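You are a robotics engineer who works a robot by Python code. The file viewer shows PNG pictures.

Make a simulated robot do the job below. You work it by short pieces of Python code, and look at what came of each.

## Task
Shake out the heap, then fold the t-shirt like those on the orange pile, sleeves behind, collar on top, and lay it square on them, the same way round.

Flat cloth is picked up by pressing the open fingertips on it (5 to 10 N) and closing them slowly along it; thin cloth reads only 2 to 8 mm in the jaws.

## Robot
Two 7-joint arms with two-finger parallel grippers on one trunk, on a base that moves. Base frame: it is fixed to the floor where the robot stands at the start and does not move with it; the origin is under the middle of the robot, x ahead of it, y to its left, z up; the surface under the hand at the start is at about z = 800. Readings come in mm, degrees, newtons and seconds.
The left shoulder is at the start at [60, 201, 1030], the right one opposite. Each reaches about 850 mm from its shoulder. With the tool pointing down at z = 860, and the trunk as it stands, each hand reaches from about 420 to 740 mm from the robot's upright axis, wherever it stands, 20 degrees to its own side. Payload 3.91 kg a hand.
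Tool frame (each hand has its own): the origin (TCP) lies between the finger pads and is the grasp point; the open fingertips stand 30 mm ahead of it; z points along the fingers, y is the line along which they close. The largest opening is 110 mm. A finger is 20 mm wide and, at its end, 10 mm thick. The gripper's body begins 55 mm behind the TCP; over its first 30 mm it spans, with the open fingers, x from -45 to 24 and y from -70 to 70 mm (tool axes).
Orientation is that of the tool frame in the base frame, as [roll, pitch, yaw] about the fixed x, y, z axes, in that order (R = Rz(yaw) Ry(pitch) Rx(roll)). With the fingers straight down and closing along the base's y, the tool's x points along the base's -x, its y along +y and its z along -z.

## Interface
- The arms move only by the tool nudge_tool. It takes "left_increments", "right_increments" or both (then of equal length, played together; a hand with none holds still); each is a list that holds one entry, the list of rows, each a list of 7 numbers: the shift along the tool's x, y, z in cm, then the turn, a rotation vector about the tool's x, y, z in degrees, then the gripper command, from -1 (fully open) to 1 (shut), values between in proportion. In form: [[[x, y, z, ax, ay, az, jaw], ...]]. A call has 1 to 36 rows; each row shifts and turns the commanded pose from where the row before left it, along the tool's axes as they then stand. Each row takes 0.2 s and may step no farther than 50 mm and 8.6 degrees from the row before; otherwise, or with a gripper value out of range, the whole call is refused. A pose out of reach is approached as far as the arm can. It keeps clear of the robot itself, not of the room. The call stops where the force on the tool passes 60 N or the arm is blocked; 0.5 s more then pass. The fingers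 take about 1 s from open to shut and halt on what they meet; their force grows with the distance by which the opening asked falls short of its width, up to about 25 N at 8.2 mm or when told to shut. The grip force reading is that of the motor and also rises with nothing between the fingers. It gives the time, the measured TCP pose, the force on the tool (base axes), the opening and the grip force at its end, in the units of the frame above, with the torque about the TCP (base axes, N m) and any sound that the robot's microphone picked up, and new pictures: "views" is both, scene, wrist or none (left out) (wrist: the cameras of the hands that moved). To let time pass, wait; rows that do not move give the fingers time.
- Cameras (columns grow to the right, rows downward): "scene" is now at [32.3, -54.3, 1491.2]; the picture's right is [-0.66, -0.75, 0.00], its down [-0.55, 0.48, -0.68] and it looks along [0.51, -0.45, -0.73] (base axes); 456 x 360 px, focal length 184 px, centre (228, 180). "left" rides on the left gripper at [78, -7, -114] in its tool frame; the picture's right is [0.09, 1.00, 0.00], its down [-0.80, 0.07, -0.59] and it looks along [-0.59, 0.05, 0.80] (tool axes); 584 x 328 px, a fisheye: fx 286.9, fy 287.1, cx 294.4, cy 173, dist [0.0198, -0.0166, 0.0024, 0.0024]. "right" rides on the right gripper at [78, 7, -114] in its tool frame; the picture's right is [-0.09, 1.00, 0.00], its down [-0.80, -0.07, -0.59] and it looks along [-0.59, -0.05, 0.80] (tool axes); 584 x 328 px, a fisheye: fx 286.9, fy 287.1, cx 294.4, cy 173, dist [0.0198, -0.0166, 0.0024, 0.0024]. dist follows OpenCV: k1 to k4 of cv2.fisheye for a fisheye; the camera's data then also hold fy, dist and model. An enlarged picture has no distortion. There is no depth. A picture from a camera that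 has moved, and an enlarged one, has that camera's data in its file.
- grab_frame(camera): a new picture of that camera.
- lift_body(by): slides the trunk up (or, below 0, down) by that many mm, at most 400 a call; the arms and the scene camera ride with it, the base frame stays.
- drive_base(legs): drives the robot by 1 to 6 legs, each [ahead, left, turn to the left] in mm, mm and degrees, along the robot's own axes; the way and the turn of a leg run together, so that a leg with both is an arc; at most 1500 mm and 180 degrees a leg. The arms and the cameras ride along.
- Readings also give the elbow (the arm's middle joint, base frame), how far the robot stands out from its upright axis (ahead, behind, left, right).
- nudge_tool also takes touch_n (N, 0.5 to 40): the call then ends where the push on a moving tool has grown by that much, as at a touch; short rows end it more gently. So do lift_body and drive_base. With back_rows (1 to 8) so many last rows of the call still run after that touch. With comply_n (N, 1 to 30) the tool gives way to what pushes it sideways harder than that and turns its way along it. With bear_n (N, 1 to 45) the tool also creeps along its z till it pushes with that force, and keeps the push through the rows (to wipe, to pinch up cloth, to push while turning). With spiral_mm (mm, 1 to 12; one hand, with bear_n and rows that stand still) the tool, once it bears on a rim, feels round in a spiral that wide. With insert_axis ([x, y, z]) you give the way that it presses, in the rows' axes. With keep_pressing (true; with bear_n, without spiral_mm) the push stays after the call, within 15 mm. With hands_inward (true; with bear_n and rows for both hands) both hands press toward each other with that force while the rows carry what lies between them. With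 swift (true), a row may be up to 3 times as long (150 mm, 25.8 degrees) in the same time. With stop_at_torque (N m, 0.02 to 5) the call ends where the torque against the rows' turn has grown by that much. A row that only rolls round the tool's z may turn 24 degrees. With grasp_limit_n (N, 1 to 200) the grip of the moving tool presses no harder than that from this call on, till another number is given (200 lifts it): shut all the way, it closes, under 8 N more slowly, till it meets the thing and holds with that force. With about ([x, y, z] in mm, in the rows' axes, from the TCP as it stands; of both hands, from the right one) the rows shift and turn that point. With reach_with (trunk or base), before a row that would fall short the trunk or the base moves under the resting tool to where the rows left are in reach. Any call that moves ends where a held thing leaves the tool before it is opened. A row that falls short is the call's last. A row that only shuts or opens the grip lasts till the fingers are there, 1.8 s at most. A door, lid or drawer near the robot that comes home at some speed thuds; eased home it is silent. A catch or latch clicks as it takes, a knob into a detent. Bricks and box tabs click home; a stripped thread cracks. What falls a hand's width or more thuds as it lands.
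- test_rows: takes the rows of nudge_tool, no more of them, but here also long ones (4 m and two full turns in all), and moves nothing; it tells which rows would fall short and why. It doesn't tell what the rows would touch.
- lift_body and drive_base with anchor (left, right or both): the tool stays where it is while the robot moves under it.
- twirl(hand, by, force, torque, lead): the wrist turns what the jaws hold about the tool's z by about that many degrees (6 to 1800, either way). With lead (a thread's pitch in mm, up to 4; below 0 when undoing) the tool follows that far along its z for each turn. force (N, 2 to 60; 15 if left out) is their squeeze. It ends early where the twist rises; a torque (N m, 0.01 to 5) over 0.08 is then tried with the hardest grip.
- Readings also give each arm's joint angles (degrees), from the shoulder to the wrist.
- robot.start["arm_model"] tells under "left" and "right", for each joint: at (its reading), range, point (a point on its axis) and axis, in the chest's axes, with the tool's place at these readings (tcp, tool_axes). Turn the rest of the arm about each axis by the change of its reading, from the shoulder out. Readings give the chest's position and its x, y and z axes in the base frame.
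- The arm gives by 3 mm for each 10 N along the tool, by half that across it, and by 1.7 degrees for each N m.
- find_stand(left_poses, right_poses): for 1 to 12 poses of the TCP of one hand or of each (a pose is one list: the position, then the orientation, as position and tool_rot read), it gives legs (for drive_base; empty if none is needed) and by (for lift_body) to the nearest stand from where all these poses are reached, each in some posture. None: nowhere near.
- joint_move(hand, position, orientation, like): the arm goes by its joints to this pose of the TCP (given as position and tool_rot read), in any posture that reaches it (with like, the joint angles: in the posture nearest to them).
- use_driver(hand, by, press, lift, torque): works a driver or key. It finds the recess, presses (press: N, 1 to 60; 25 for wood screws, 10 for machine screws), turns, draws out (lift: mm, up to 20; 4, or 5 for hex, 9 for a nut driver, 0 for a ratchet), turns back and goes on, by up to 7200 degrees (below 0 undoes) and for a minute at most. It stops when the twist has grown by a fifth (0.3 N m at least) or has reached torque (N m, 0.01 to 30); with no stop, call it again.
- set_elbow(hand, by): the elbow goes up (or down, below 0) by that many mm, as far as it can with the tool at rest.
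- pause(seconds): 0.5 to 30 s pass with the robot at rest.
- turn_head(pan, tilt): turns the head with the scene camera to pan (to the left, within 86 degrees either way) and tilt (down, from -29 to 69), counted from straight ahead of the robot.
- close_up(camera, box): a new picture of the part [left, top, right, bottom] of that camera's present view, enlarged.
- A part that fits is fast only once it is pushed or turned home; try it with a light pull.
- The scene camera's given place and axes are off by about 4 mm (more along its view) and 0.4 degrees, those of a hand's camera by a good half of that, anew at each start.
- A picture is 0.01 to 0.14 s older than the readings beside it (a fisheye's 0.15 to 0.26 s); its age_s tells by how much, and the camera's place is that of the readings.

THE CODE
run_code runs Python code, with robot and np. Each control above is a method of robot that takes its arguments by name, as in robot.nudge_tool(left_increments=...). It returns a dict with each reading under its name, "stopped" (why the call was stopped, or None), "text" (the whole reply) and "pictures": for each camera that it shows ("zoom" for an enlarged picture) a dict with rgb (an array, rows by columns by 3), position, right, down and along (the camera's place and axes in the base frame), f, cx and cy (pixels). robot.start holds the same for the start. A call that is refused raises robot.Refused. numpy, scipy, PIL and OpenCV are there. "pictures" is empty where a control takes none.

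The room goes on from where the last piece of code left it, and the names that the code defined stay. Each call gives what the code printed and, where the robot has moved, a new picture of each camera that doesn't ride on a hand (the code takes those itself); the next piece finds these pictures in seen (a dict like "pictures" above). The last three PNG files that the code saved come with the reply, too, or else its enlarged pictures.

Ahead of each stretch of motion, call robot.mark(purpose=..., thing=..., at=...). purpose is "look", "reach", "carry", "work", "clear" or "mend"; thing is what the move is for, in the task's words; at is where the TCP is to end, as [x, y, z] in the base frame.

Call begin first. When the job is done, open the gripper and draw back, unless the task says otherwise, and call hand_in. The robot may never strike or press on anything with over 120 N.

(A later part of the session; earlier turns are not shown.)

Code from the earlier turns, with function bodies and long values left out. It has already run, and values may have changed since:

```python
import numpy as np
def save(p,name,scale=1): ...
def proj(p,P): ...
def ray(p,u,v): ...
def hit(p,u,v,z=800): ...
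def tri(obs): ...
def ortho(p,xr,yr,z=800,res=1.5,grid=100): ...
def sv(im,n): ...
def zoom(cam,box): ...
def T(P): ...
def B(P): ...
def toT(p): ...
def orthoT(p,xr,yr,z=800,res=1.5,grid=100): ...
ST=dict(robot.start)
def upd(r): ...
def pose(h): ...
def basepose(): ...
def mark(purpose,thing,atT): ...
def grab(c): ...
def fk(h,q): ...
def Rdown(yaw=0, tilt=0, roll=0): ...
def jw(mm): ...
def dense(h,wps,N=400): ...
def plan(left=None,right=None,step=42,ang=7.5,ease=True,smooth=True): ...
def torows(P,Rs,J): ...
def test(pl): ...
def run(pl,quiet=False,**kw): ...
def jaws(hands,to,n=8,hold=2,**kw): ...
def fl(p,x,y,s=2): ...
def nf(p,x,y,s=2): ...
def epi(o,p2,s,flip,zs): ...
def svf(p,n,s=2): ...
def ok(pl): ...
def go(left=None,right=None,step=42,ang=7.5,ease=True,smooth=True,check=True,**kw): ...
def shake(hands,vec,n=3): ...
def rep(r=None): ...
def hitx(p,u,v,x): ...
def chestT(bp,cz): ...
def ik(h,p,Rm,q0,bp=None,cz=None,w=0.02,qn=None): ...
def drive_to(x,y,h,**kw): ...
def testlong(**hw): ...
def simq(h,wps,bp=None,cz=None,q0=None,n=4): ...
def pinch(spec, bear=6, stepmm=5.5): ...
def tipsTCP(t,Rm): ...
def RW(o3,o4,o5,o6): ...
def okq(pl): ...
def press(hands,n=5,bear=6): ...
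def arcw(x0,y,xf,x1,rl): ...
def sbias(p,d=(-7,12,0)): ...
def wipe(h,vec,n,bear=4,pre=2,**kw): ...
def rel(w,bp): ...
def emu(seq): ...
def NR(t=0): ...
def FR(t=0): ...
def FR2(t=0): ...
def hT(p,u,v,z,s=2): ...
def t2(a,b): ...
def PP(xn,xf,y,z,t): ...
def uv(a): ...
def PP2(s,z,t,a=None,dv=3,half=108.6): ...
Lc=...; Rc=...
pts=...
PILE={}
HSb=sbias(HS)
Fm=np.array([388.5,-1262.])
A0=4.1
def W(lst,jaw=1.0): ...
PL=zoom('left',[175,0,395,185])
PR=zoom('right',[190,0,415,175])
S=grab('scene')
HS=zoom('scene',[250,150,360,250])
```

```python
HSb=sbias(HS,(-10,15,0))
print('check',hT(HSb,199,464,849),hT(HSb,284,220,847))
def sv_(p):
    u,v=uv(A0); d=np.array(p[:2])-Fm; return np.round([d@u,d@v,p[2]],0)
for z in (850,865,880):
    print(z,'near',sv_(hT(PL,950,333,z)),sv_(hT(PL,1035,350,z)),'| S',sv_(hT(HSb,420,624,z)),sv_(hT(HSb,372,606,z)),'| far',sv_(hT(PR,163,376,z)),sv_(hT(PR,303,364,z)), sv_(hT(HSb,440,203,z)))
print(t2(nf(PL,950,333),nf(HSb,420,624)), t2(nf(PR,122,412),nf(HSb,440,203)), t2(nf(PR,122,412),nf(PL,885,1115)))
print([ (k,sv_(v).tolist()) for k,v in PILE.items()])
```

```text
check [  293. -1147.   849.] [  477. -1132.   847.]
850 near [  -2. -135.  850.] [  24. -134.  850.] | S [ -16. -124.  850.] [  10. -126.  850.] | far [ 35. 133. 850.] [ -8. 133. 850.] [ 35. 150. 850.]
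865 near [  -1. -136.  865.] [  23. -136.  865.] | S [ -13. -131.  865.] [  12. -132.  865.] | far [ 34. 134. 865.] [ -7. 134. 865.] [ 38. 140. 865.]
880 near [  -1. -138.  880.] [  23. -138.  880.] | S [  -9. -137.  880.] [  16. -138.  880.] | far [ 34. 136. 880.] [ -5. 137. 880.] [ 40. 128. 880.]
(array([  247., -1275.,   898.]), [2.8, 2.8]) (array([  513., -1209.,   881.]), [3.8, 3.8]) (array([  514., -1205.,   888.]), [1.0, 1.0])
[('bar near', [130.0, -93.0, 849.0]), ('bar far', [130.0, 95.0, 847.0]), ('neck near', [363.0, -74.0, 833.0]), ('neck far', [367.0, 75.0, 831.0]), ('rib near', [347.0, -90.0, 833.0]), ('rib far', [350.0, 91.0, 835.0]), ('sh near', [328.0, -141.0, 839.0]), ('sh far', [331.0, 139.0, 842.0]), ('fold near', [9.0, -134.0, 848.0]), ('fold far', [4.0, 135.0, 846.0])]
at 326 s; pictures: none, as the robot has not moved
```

```python
mark('carry','folded t-shirt laid on the pile',[380,-1140,1080])
r=go(**W([(-15,1128,-17,7,2),(10,1117,-20,6.5,2),(55,1100,-24,6,2),(110,1055,-28,5,2)]),step=12)
PL=zoom('left',[130,0,400,200]); PR=zoom('right',[180,0,460,190]); S=grab('scene'); HS=zoom('scene',[230,150,340,250])
save(PL,'zl.png',2); save(PR,'zr.png',2); save(HS,'zs.png',2)
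```

```text
stopped: None t 329.7
left [  274.  -1147.5  1082.3] z [ 0.05 -0.47 -0.88] x [-1.   -0.09 -0.  ] F [-0.2  0.4 -0.3] open 6.8 gf 18.9 q [-36, 42, 17, 97, 1, 45, 27] elb [  48. -878. 1412.]
right [  489.9 -1129.2  1081.2] z [ 0.05 -0.47 -0.88] x [1.   0.09 0.01] F [0.3 0.6 0.3] open 7.5 gf 23.7 q [18, 46, 43, 79, -65, 102, -122] elb [  337. -1305.  1327.]
base [  -86.4 -1140.6    28.9] chest z 1131.3 out [630.0, 290.0, 300.0, 440.0]
at 330 s; pictures: scene, zl.png, zr.png, zs.png
```

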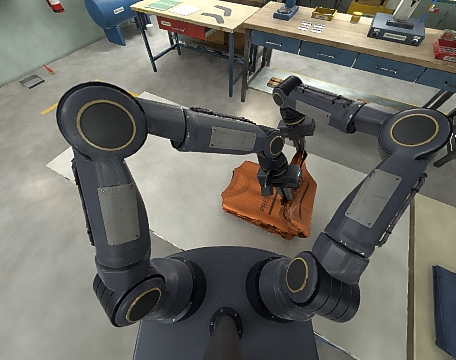

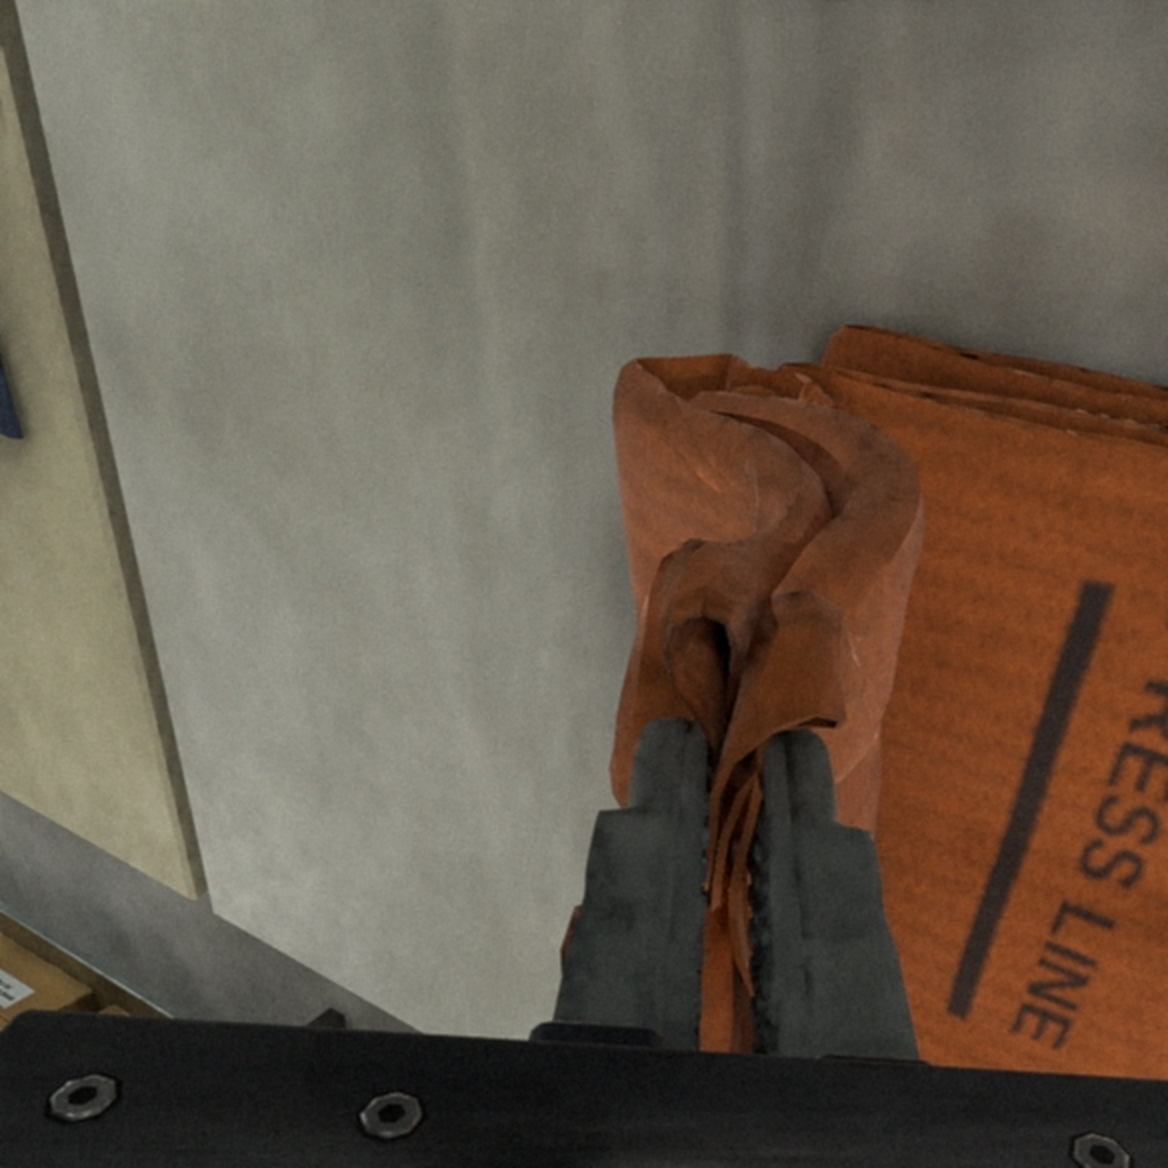

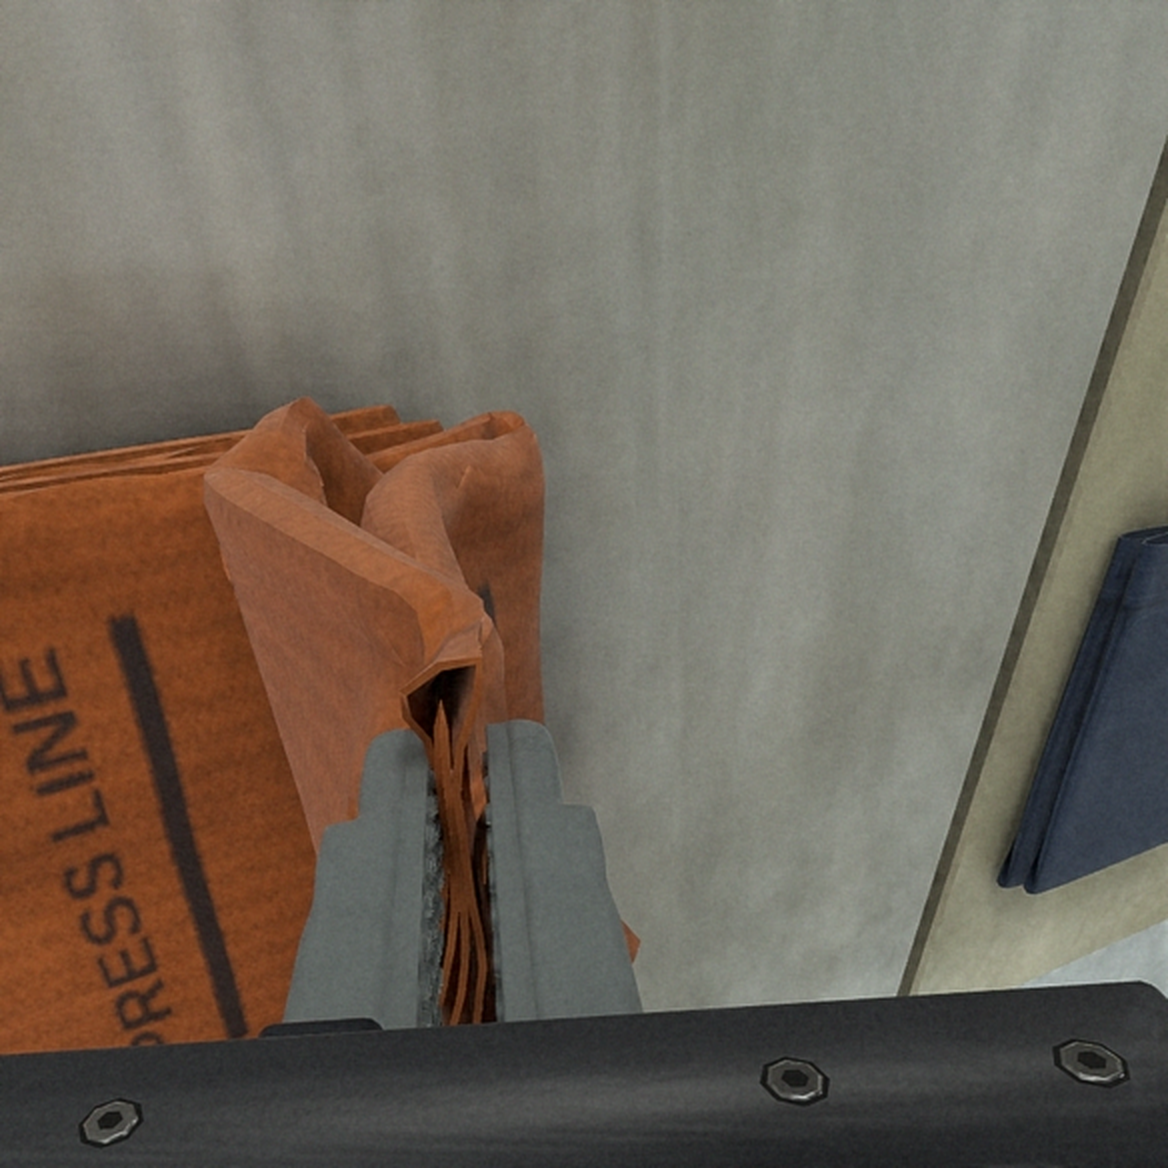

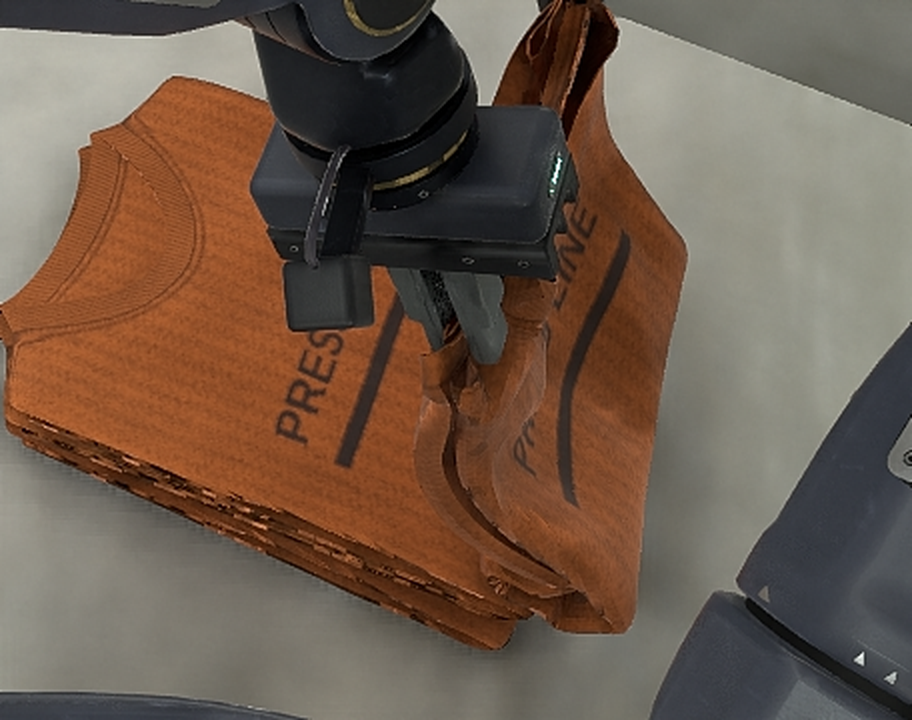

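```python
HSb=sbias(HS,(-12,19,0))
print('check',sv_(hT(HSb,343,464,849)))
for z in (850,865,880):
    print(z,'near',sv_(hT(PL,632,362,z)),sv_(hT(PL,730,356,z)),'| S',sv_(hT(HSb,632,628,z)),'| far',sv_(hT(PR,525,420,z)), sv_(hT(HSb,686,250,z)), 'mid',sv_(hT(HSb,655,440,z)))
print(sv_(t2(nf(PL,632,362),nf(HSb,632,628))[0]), sv_(t2(nf(PR,530,425),nf(HSb,686,250))[0]))
print('pile near corner',sv_(hT(PL,790,366,848)),'far',sv_(hT(PR,440,424,846)))
```

```text
check [118. -84. 849.]
850 near [ -45. -127.  850.] [  -6. -134.  850.] | S [ -53. -109.  850.] | far [-29. 133. 850.] [-35. 145. 850.] mid [-44.   6. 850.]
865 near [ -36. -129.  865.] [   1. -137.  865.] | S [ -50. -115.  865.] | far [-19. 136. 865.] [-32. 134. 865.] mid [-39.  -2. 865.]
880 near [ -27. -132.  880.] [   9. -139.  880.] | S [ -45. -122.  880.] | far [-10. 137. 880.] [-28. 122. 880.] mid [-35. -11. 880.]
[ -44. -122.  862.] [-29. 134. 861.]
pile near corner [  15. -135.  848.] far [  5. 135. 846.]
at 330 s; pictures: none, as the robot has not moved
```

```python
r=go(**W([(140,1056,-30,4.5,1),(168,1052,-32,4.3,1)]),step=10)
def look3():
    global PL,PR,HS,HSb
    PL=zoom('left',[130,0,400,200]); PR=zoom('right',[180,0,460,190]); HS=zoom('scene',[215,150,325,250]); HSb=sbias(HS,(-3,8,0))
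    save(PL,'zl.png',2); save(PR,'zr.png',2); save(HS,'zs.png',2)
look3()
```

```text
stopped: None t 331.8
left [  267.8 -1086.3  1077.2] z [ 0.04 -0.53 -0.85] x [-1.   -0.07  0.  ] F [-0.2  0.4 -0.3] open 6.8 gf 18.9 q [-24, 39, 21, 102, 4, 45, 15] elb [  32. -829. 1408.]
right [  484.5 -1069.3  1077.6] z [ 0.04 -0.53 -0.85] x [ 1.    0.08 -0.  ] F [0.3 0.5 0.3] open 7.5 gf 23.7 q [2, 51, 29, 69, -60, 104, -122] elb [  333. -1230.  1326.]
base [  -86.4 -1140.6    28.9] chest z 1130.8 out [660.0, 290.0, 290.0, 360.0]
at 332 s; pictures: scene, zl.png, zr.png, zs.png
```

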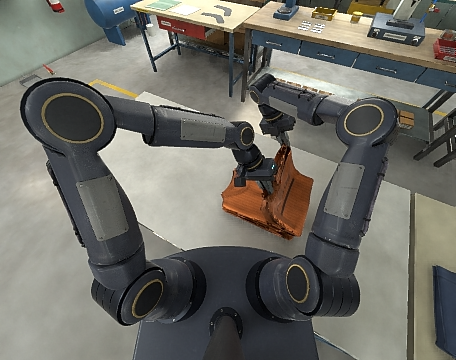

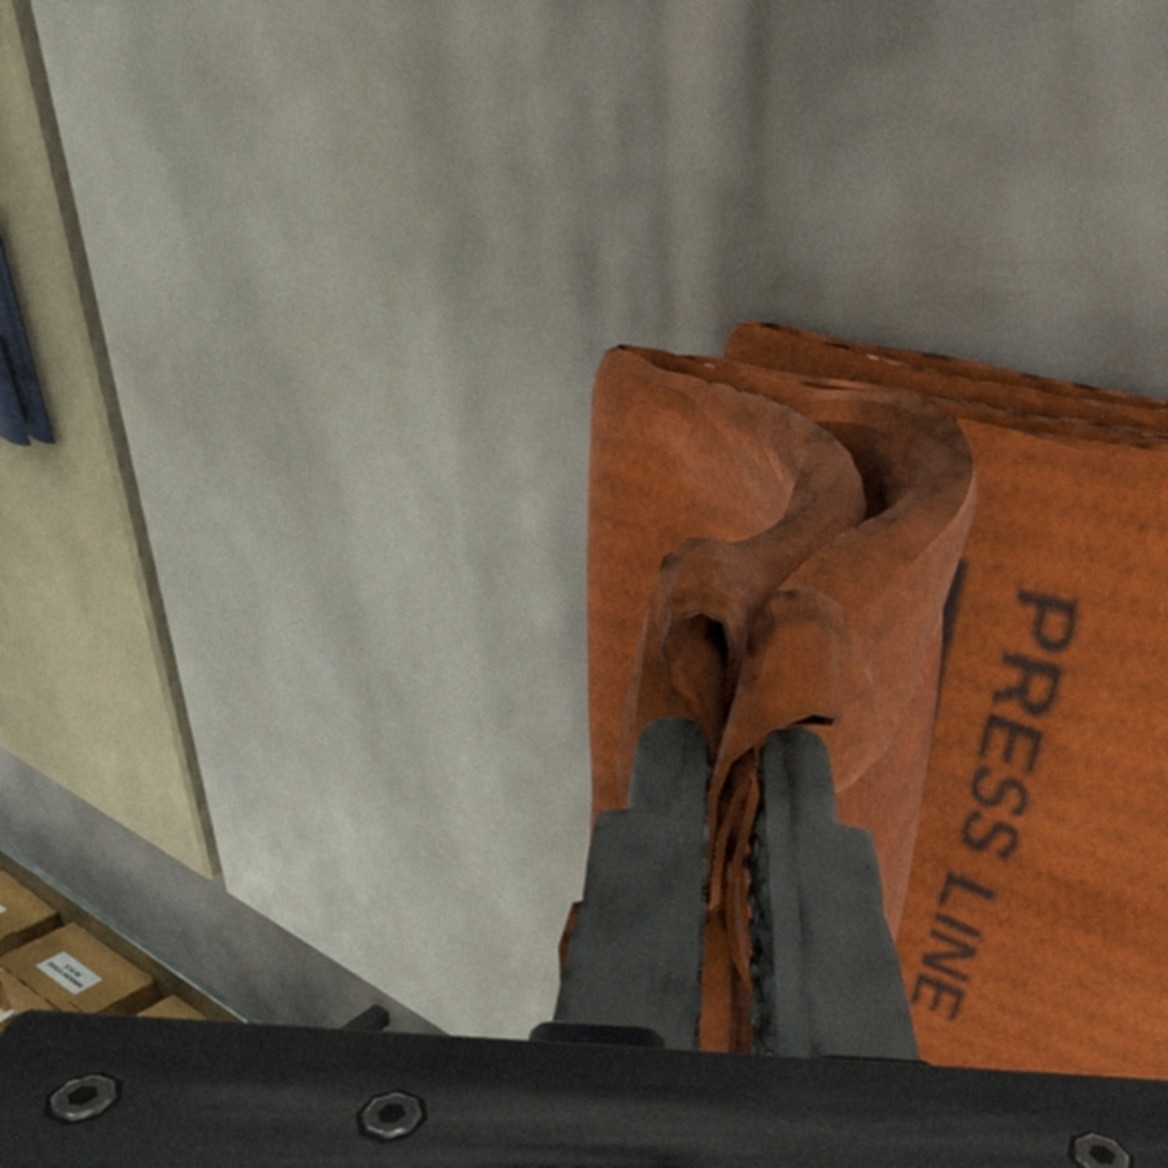

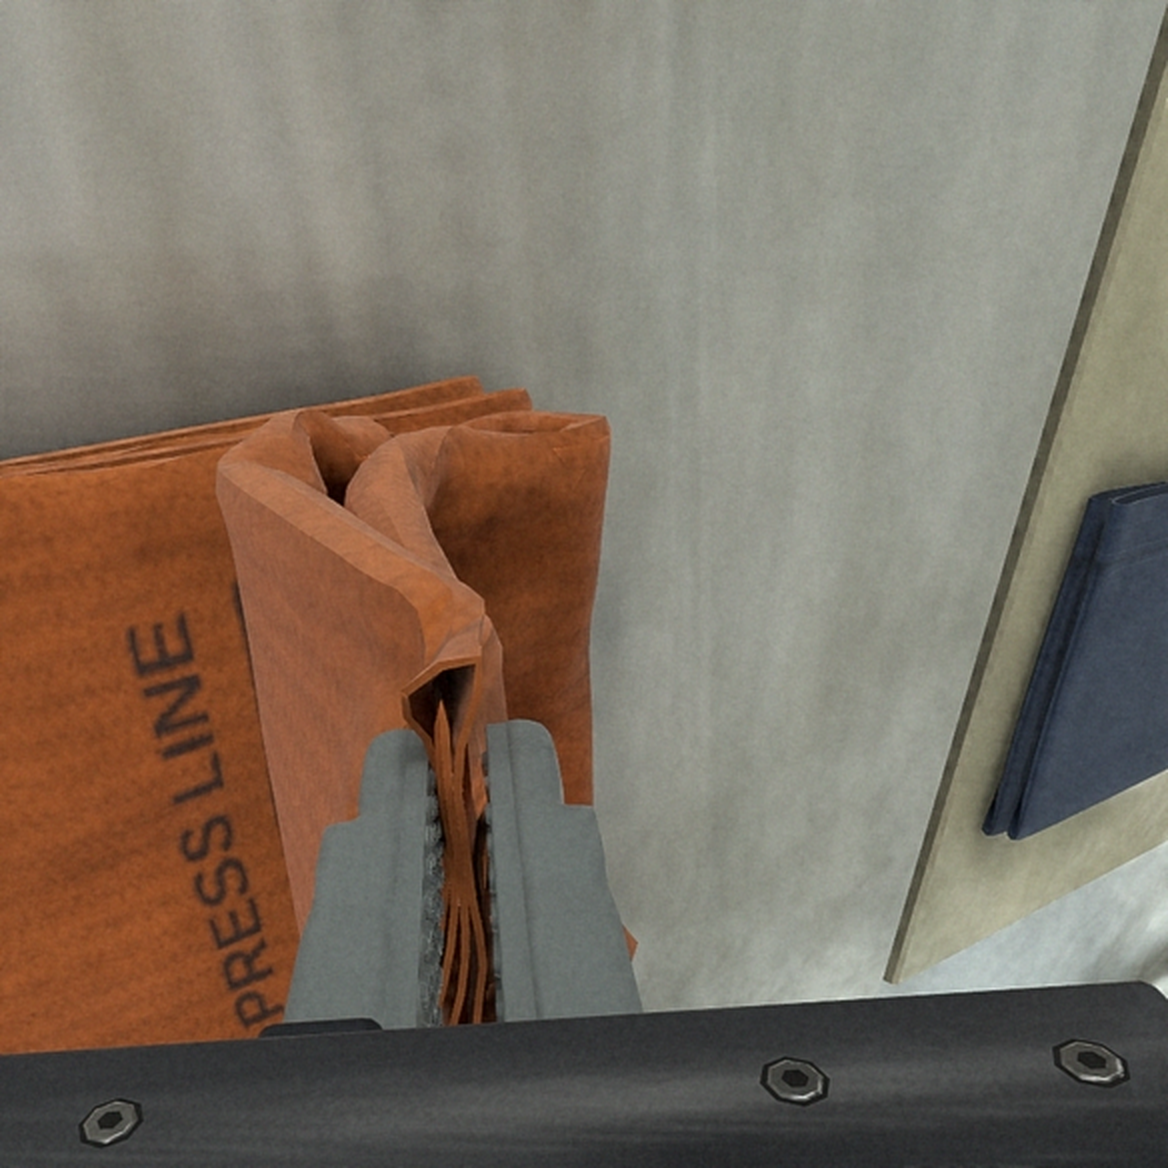

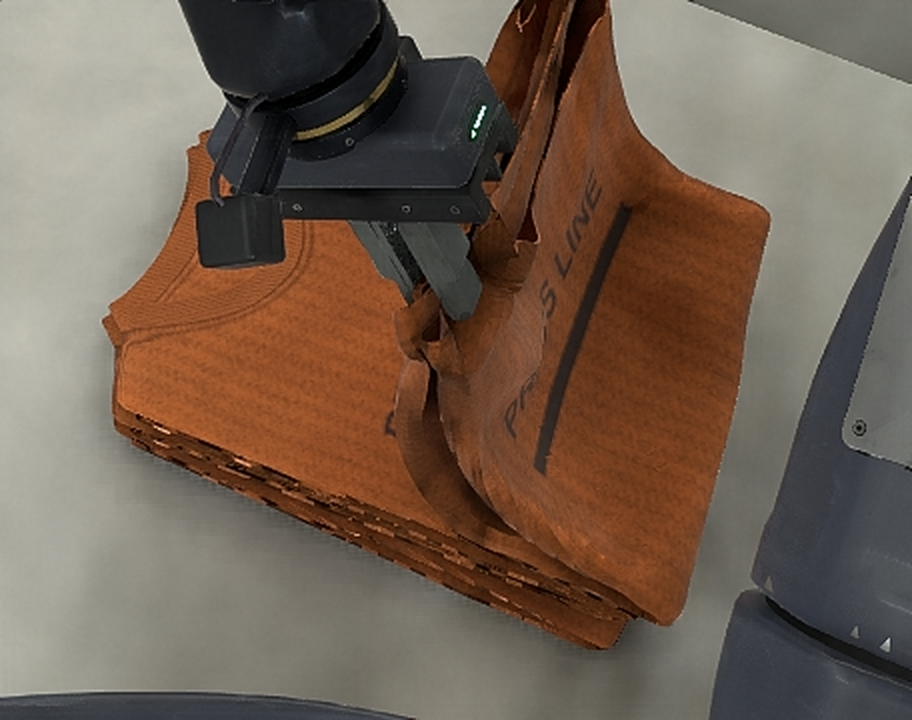

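```python
for z in (850,860,870):
    print(z,'near',sv_(hT(PL,607,352,z)),'| S',sv_(hT(HSb,680,620,z)),'| far',sv_(hT(PR,607,420,z)), sv_(hT(HSb,769,214,z)), 'mid',sv_(hT(HSb,730,420,z)))
print(sv_(t2(nf(PL,607,352),nf(HSb,680,620))[0]), sv_(t2(nf(PR,607,420),nf(HSb,769,214))[0]))
print('pile neck',sv_(hT(HSb,103,322,833)), 'bar ours', sv_(hT(HSb,541,470,880)),sv_(hT(HSb,626,205,880)))
```

```text
850 near [ -16. -133.  850.] | S [ -11. -127.  850.] | far [-32. 121. 850.] [ -3. 157. 850.] mid [-11.   2. 850.]
860 near [  -8. -134.  860.] | S [  -9. -130.  860.] | far [-24. 123. 860.] [ -1. 149. 860.] mid [ -9.  -4. 860.]
870 near [  -0. -137.  870.] | S [  -6. -135.  870.] | far [-15. 125. 870.] [  1. 141. 870.] mid [ -6. -10. 870.]
[  -7. -133.  863.] [  4. 128. 889.]
pile neck [358. -88. 833.] bar ours [ 86. -90. 880.] [ 86. 102. 880.]
at 332 s; pictures: none, as the robot has not moved
```

```python
mark('carry','folded t-shirt laid on the pile',[368,-972,915])
r=go(**W([(222,997,-33,4.1,1),(258,938,-34,4.1,1),(274,890,-34,4.1,1)]),step=12)
def look3():
    global PL,PR,HS,HSb,Lc,Rc
    Lc=grab('left'); Rc=grab('right'); HS=zoom('scene',[205,150,325,250]); HSb=sbias(HS,(-3,8,0))
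    save(Lc,'l.png',2); save(Rc,'r.png',2); save(HS,'zs.png',2)
look3()
```

```text
stopped: None t 337.0
left [ 261.  -979.3  914.8] z [ 0.04 -0.56 -0.83] x [-1.   -0.07  0.  ] F [-0.7  0.4  0.3] open 6.8 gf 18.7 q [-2, 54, 18, 106, 0, 32, -8] elb [  80. -749. 1320.]
right [ 476.7 -964.2  915.4] z [ 0.04 -0.56 -0.83] x [ 1.    0.07 -0.  ] F [0.4 0.7 1.1] open 7.5 gf 23.9 q [-6, 79, 24, 48, -63, 98, -117] elb [  345. -1114.  1205.]
base [  -86.4 -1140.6    28.9] chest z 1130.8 out [700.0, 290.0, 330.0, 290.0]
at 337 s; pictures: scene, l.png, r.png, zs.png
```

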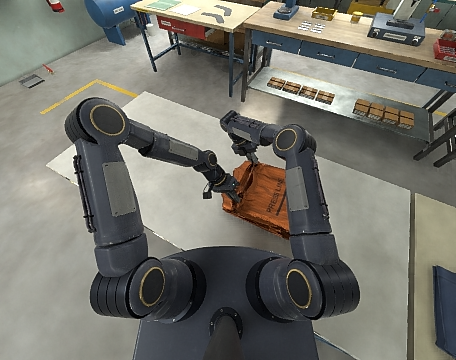

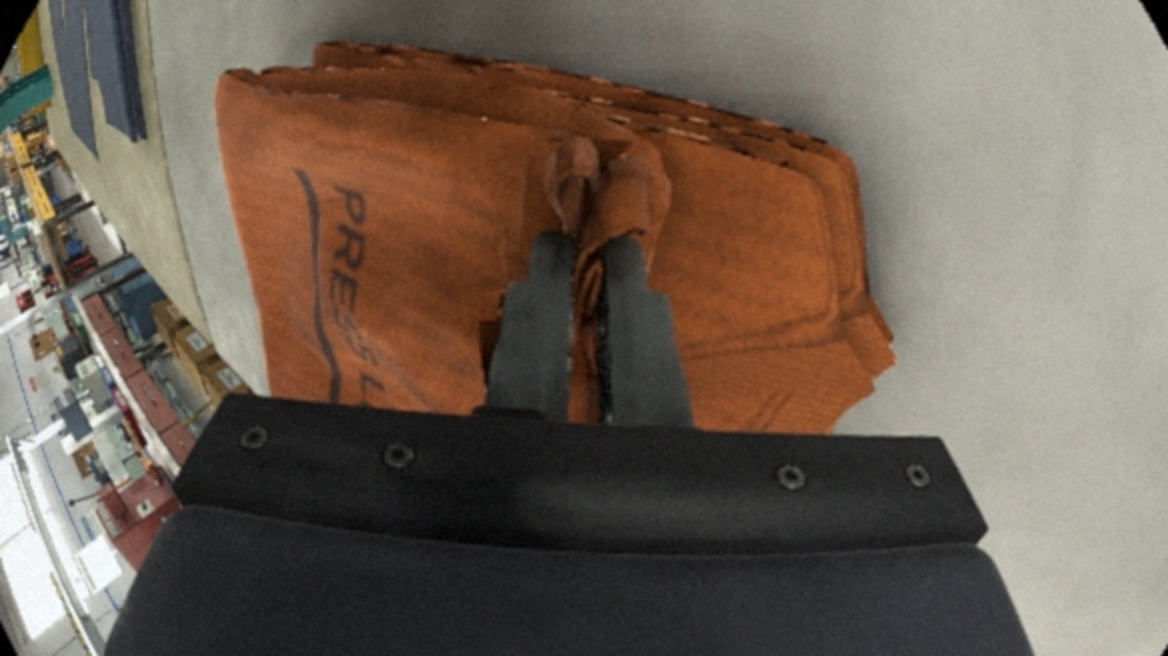

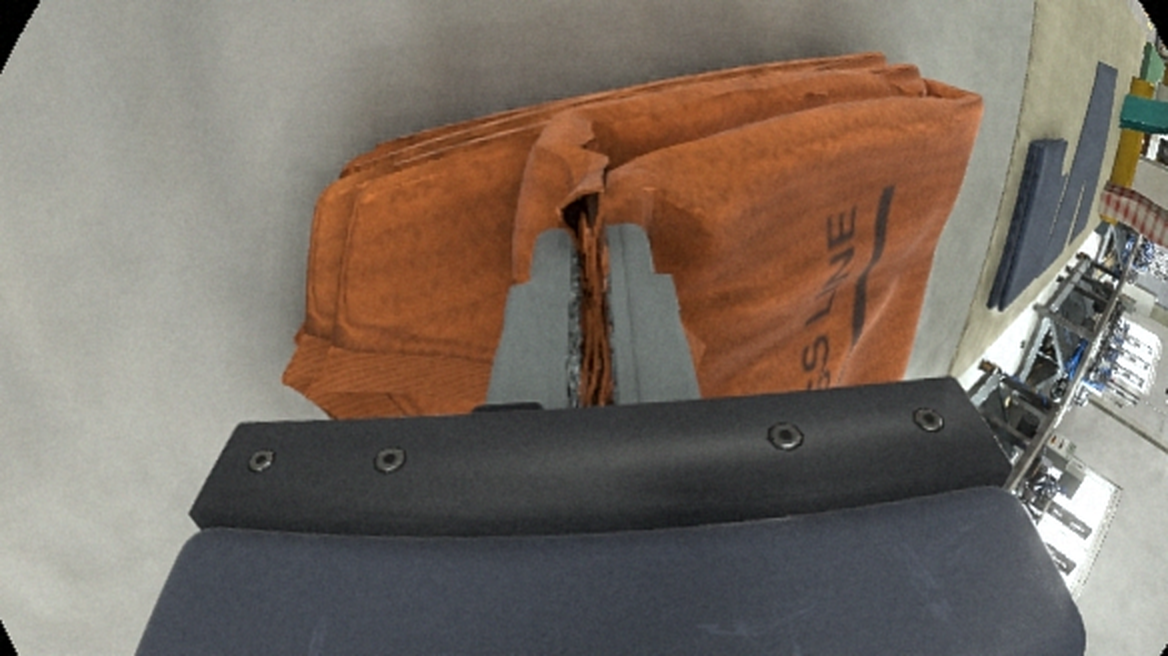

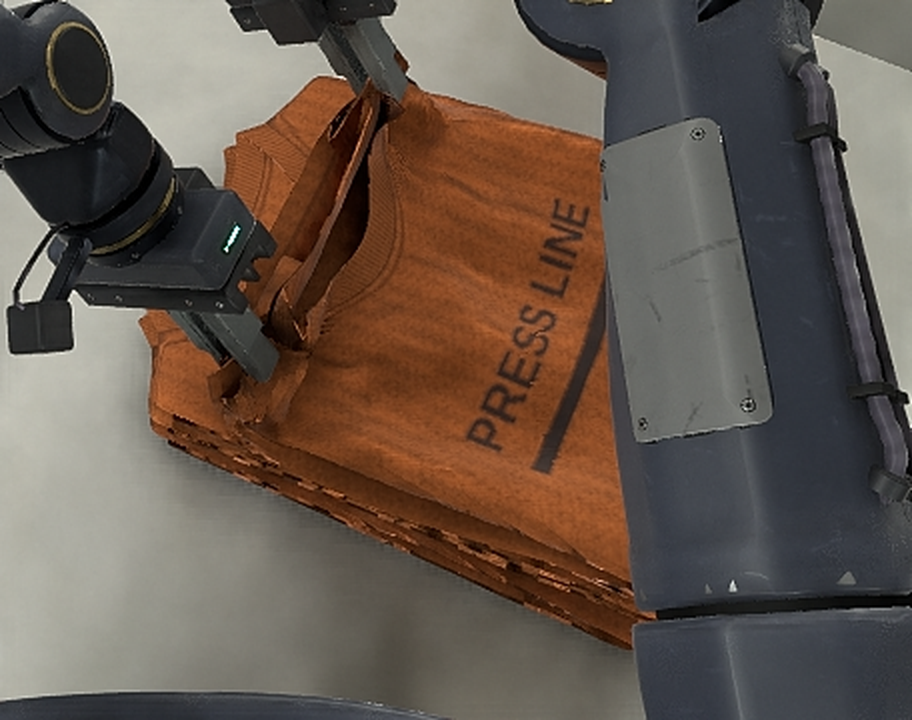

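```python
PL=zoom('left',[90,5,230,125]); PR=zoom('right',[380,5,520,125])
save(PL,'zl.png',1.5); save(PR,'zr.png',1.5)
for z in (860,870,880):
    print(z,'near',sv_(hT(Lc,222,75,z)),'far',sv_(hT(Rc,980,97,z)),'nearedge',sv_(hT(Lc,350,98,z)),sv_(hT(Lc,485,120,z)),'faredge',sv_(hT(Rc,800,112,z)),sv_(hT(Rc,680,138,z)))
print('pile',sv_(hT(Lc,320,44,812)),sv_(hT(Lc,265,70,848)),sv_(hT(Lc,815,180,839)),sv_(hT(Rc,885,55,812)),sv_(hT(Rc,925,80,846)),sv_(hT(Rc,362,183,842)))
print(sv_(t2(nf(Lc,298,172),nf(HSb,540,470))[0]))
```

```text
860 near [ -39. -132.  860.] far [-95. 111. 860.] nearedge [ 118. -128.  860.] [ 206. -131.  860.] faredge [139. 126. 860.] [211. 127. 860.]
870 near [ -13. -135.  870.] far [-66. 115. 870.] nearedge [ 134. -132.  870.] [ 215. -134.  870.] faredge [153. 130. 870.] [220. 131. 870.]
880 near [  12. -139.  880.] far [-38. 120. 880.] nearedge [ 149. -136.  880.] [ 225. -138.  880.] faredge [167. 134. 880.] [230. 134. 880.]
pile [  14. -145.  812.] [   6. -134.  848.] [ 321. -135.  839.] [-24. 135. 812.] [-20. 124. 846.] [321. 138. 842.]
[105. -98. 884.]
at 337 s; pictures: zl.png, zr.png
```

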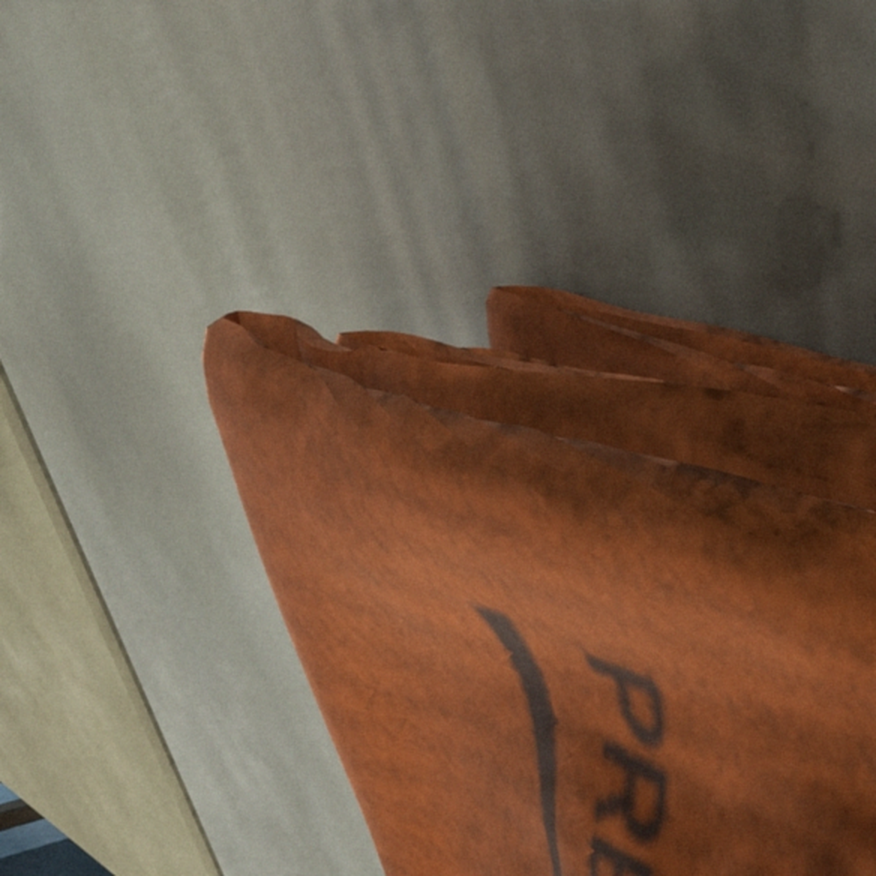

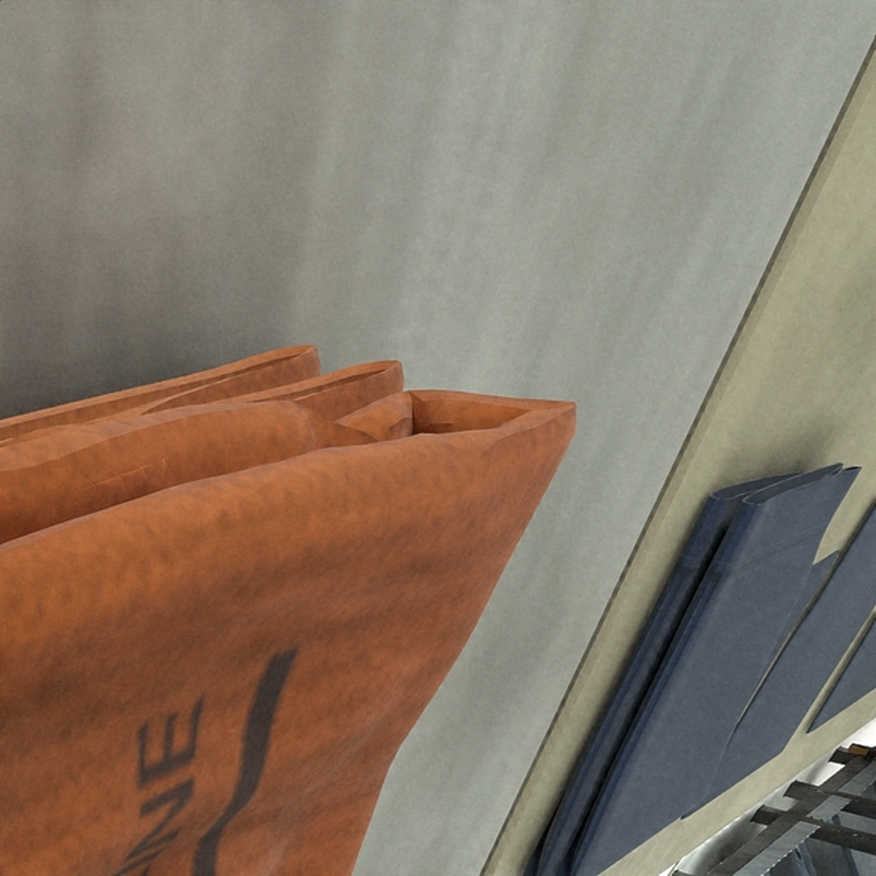

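```python
mark('carry','folded t-shirt laid on the pile',[368,-956,890])
r=go(**W([(286,878,-35,4.1,2),(290,866,-36,4.1,2)]),step=7)
look3()
```

```text
stopped: None t 338.6
left [ 260.7 -963.7  893.5] z [ 0.05 -0.59 -0.8 ] x [-1.   -0.07 -0.01] F [ 1.  -1.5 10.6] open 7.5 gf 21.4 q [4, 58, 19, 104, -1, 31, -13] elb [  80. -726. 1294.]
right [ 475.7 -946.4  894.1] z [ 0.04 -0.59 -0.8 ] x [1.   0.07 0.  ] F [-2.   1.2 11.8] open 7.8 gf 24.3 q [-10, 86, 22, 38, -63, 101, -120] elb [  332. -1084.  1172.]
base [  -86.4 -1140.6    28.9] chest z 1131.1 out [710.0, 290.0, 350.0, 290.0]
at 339 s; pictures: scene, l.png, r.png, zs.png
```

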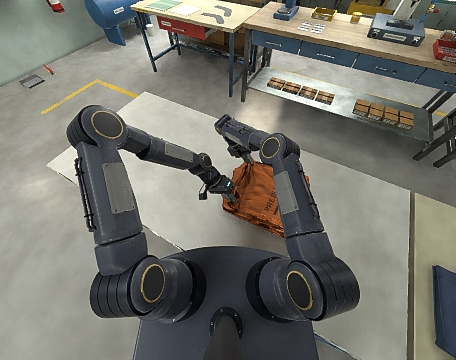

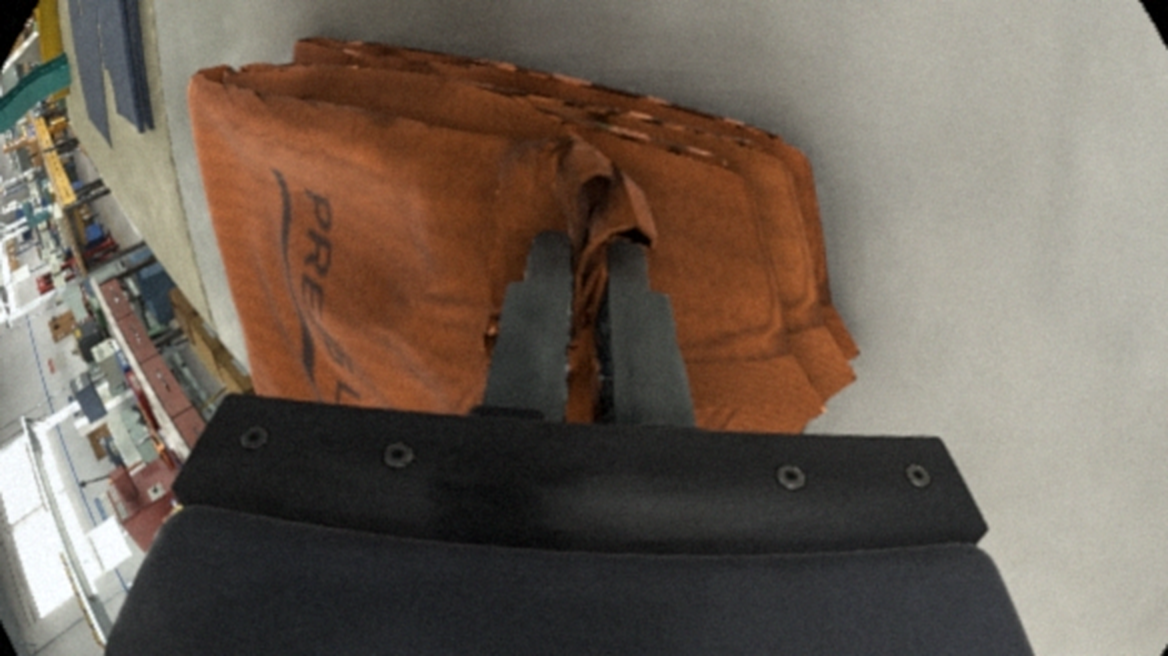

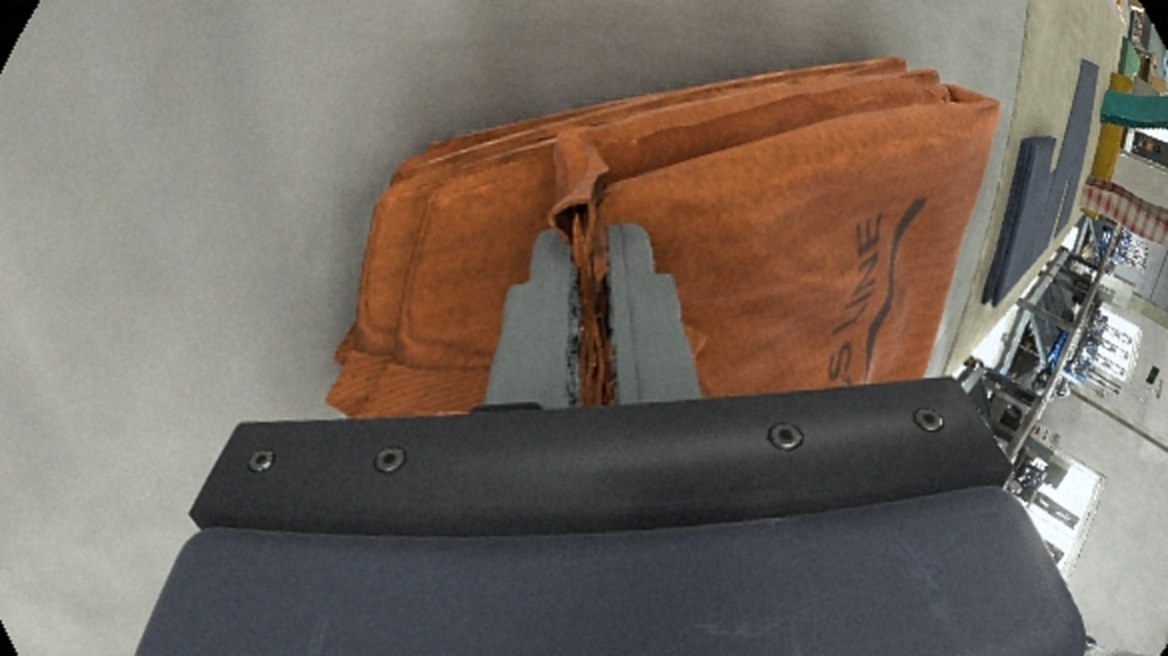

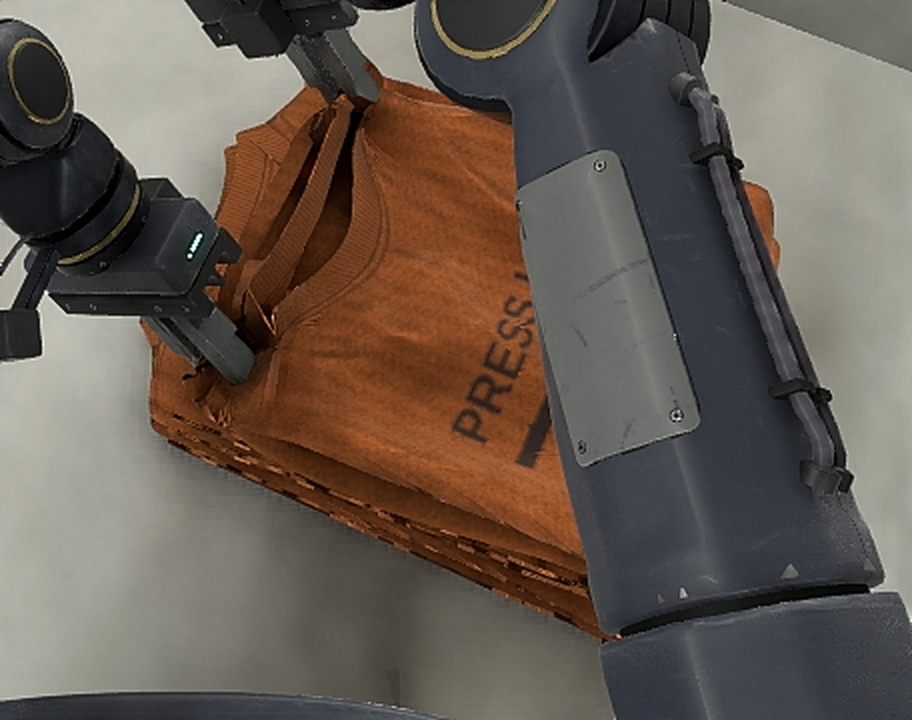

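```python
def WJ(lst):
    L=[];R=[]
    for a,j in lst:
        l,r_=PP2(*a); L.append(l+(j,)); R.append(r_+(j,))
    return dict(left=L,right=R)
w1=WJ([((290,877,-36,4.1,2),jw(22))])
w2=WJ([((325,884,-32,4.1,2),jw(24)),((370,896,-22,4.1,2),jw(24)),((390,950,-10,4.1,2),jw(40))])
pl=plan(left=w1['left']+w2['left'],right=w1['right']+w2['right'],step=10)
print(ok(pl))
```

```text
True
at 339 s; pictures: scene
```

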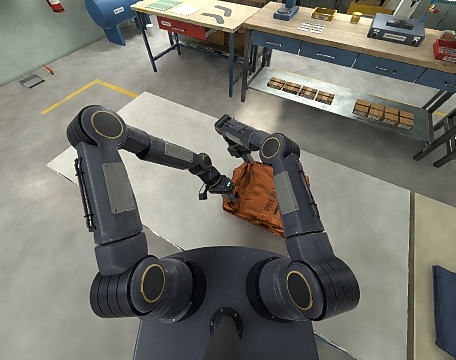

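```python
mark('clear','folded t-shirt on the pile',[361,-867,980])
r=go(**w1,step=3)
print(ST['left_opening'],ST['right_opening'])
if min(ST['left_opening'],ST['right_opening'])<18:
    r=robot.pause(seconds=0.5); upd(r); rep(r)
r=go(**w2,step=10)
look3()
```

```text
stopped: None t 340.4
left [ 259.8 -963.4  897.3] z [ 0.04 -0.58 -0.81] x [-1.   -0.07  0.01] F [-0.6  0.8  0.1] open 22.6 gf 0.1 q [2, 57, 18, 105, -1, 32, -12] elb [  79. -732. 1300.]
right [ 478.1 -949.   897.5] z [ 0.05 -0.58 -0.81] x [1.   0.07 0.  ] F [0.5 1.1 0.8] open 22.4 gf 0.4 q [-9, 85, 22, 40, -63, 100, -119] elb [  335. -1091.  1179.]
base [  -86.4 -1140.6    28.9] chest z 1130.8 out [710.0, 290.0, 350.0, 290.0]
22.6 22.4
stopped: None t 343.8
left [ 254.  -874.6  979.5] z [ 0.01 -0.17 -0.99] x [-1.   -0.08  0.  ] F [-0.3  0.3 -0.4] open 39.5 gf 0.0 q [-16, 38, 1, 105, -14, 44, 4] elb [  27. -804. 1399.]
right [ 470.5 -859.3  978.9] z [ 0.01 -0.18 -0.98] x [ 1.    0.07 -0.  ] F [0.3 0.1 0.1] open 38.5 gf 0.1 q [-10, 77, 34, 38, -57, 91, -120] elb [  332. -1104.  1223.]
base [  -86.4 -1140.6    28.9] chest z 1130.6 out [730.0, 290.0, 300.0, 290.0]
at 344 s; pictures: scene, l.png, r.png, zs.png
```

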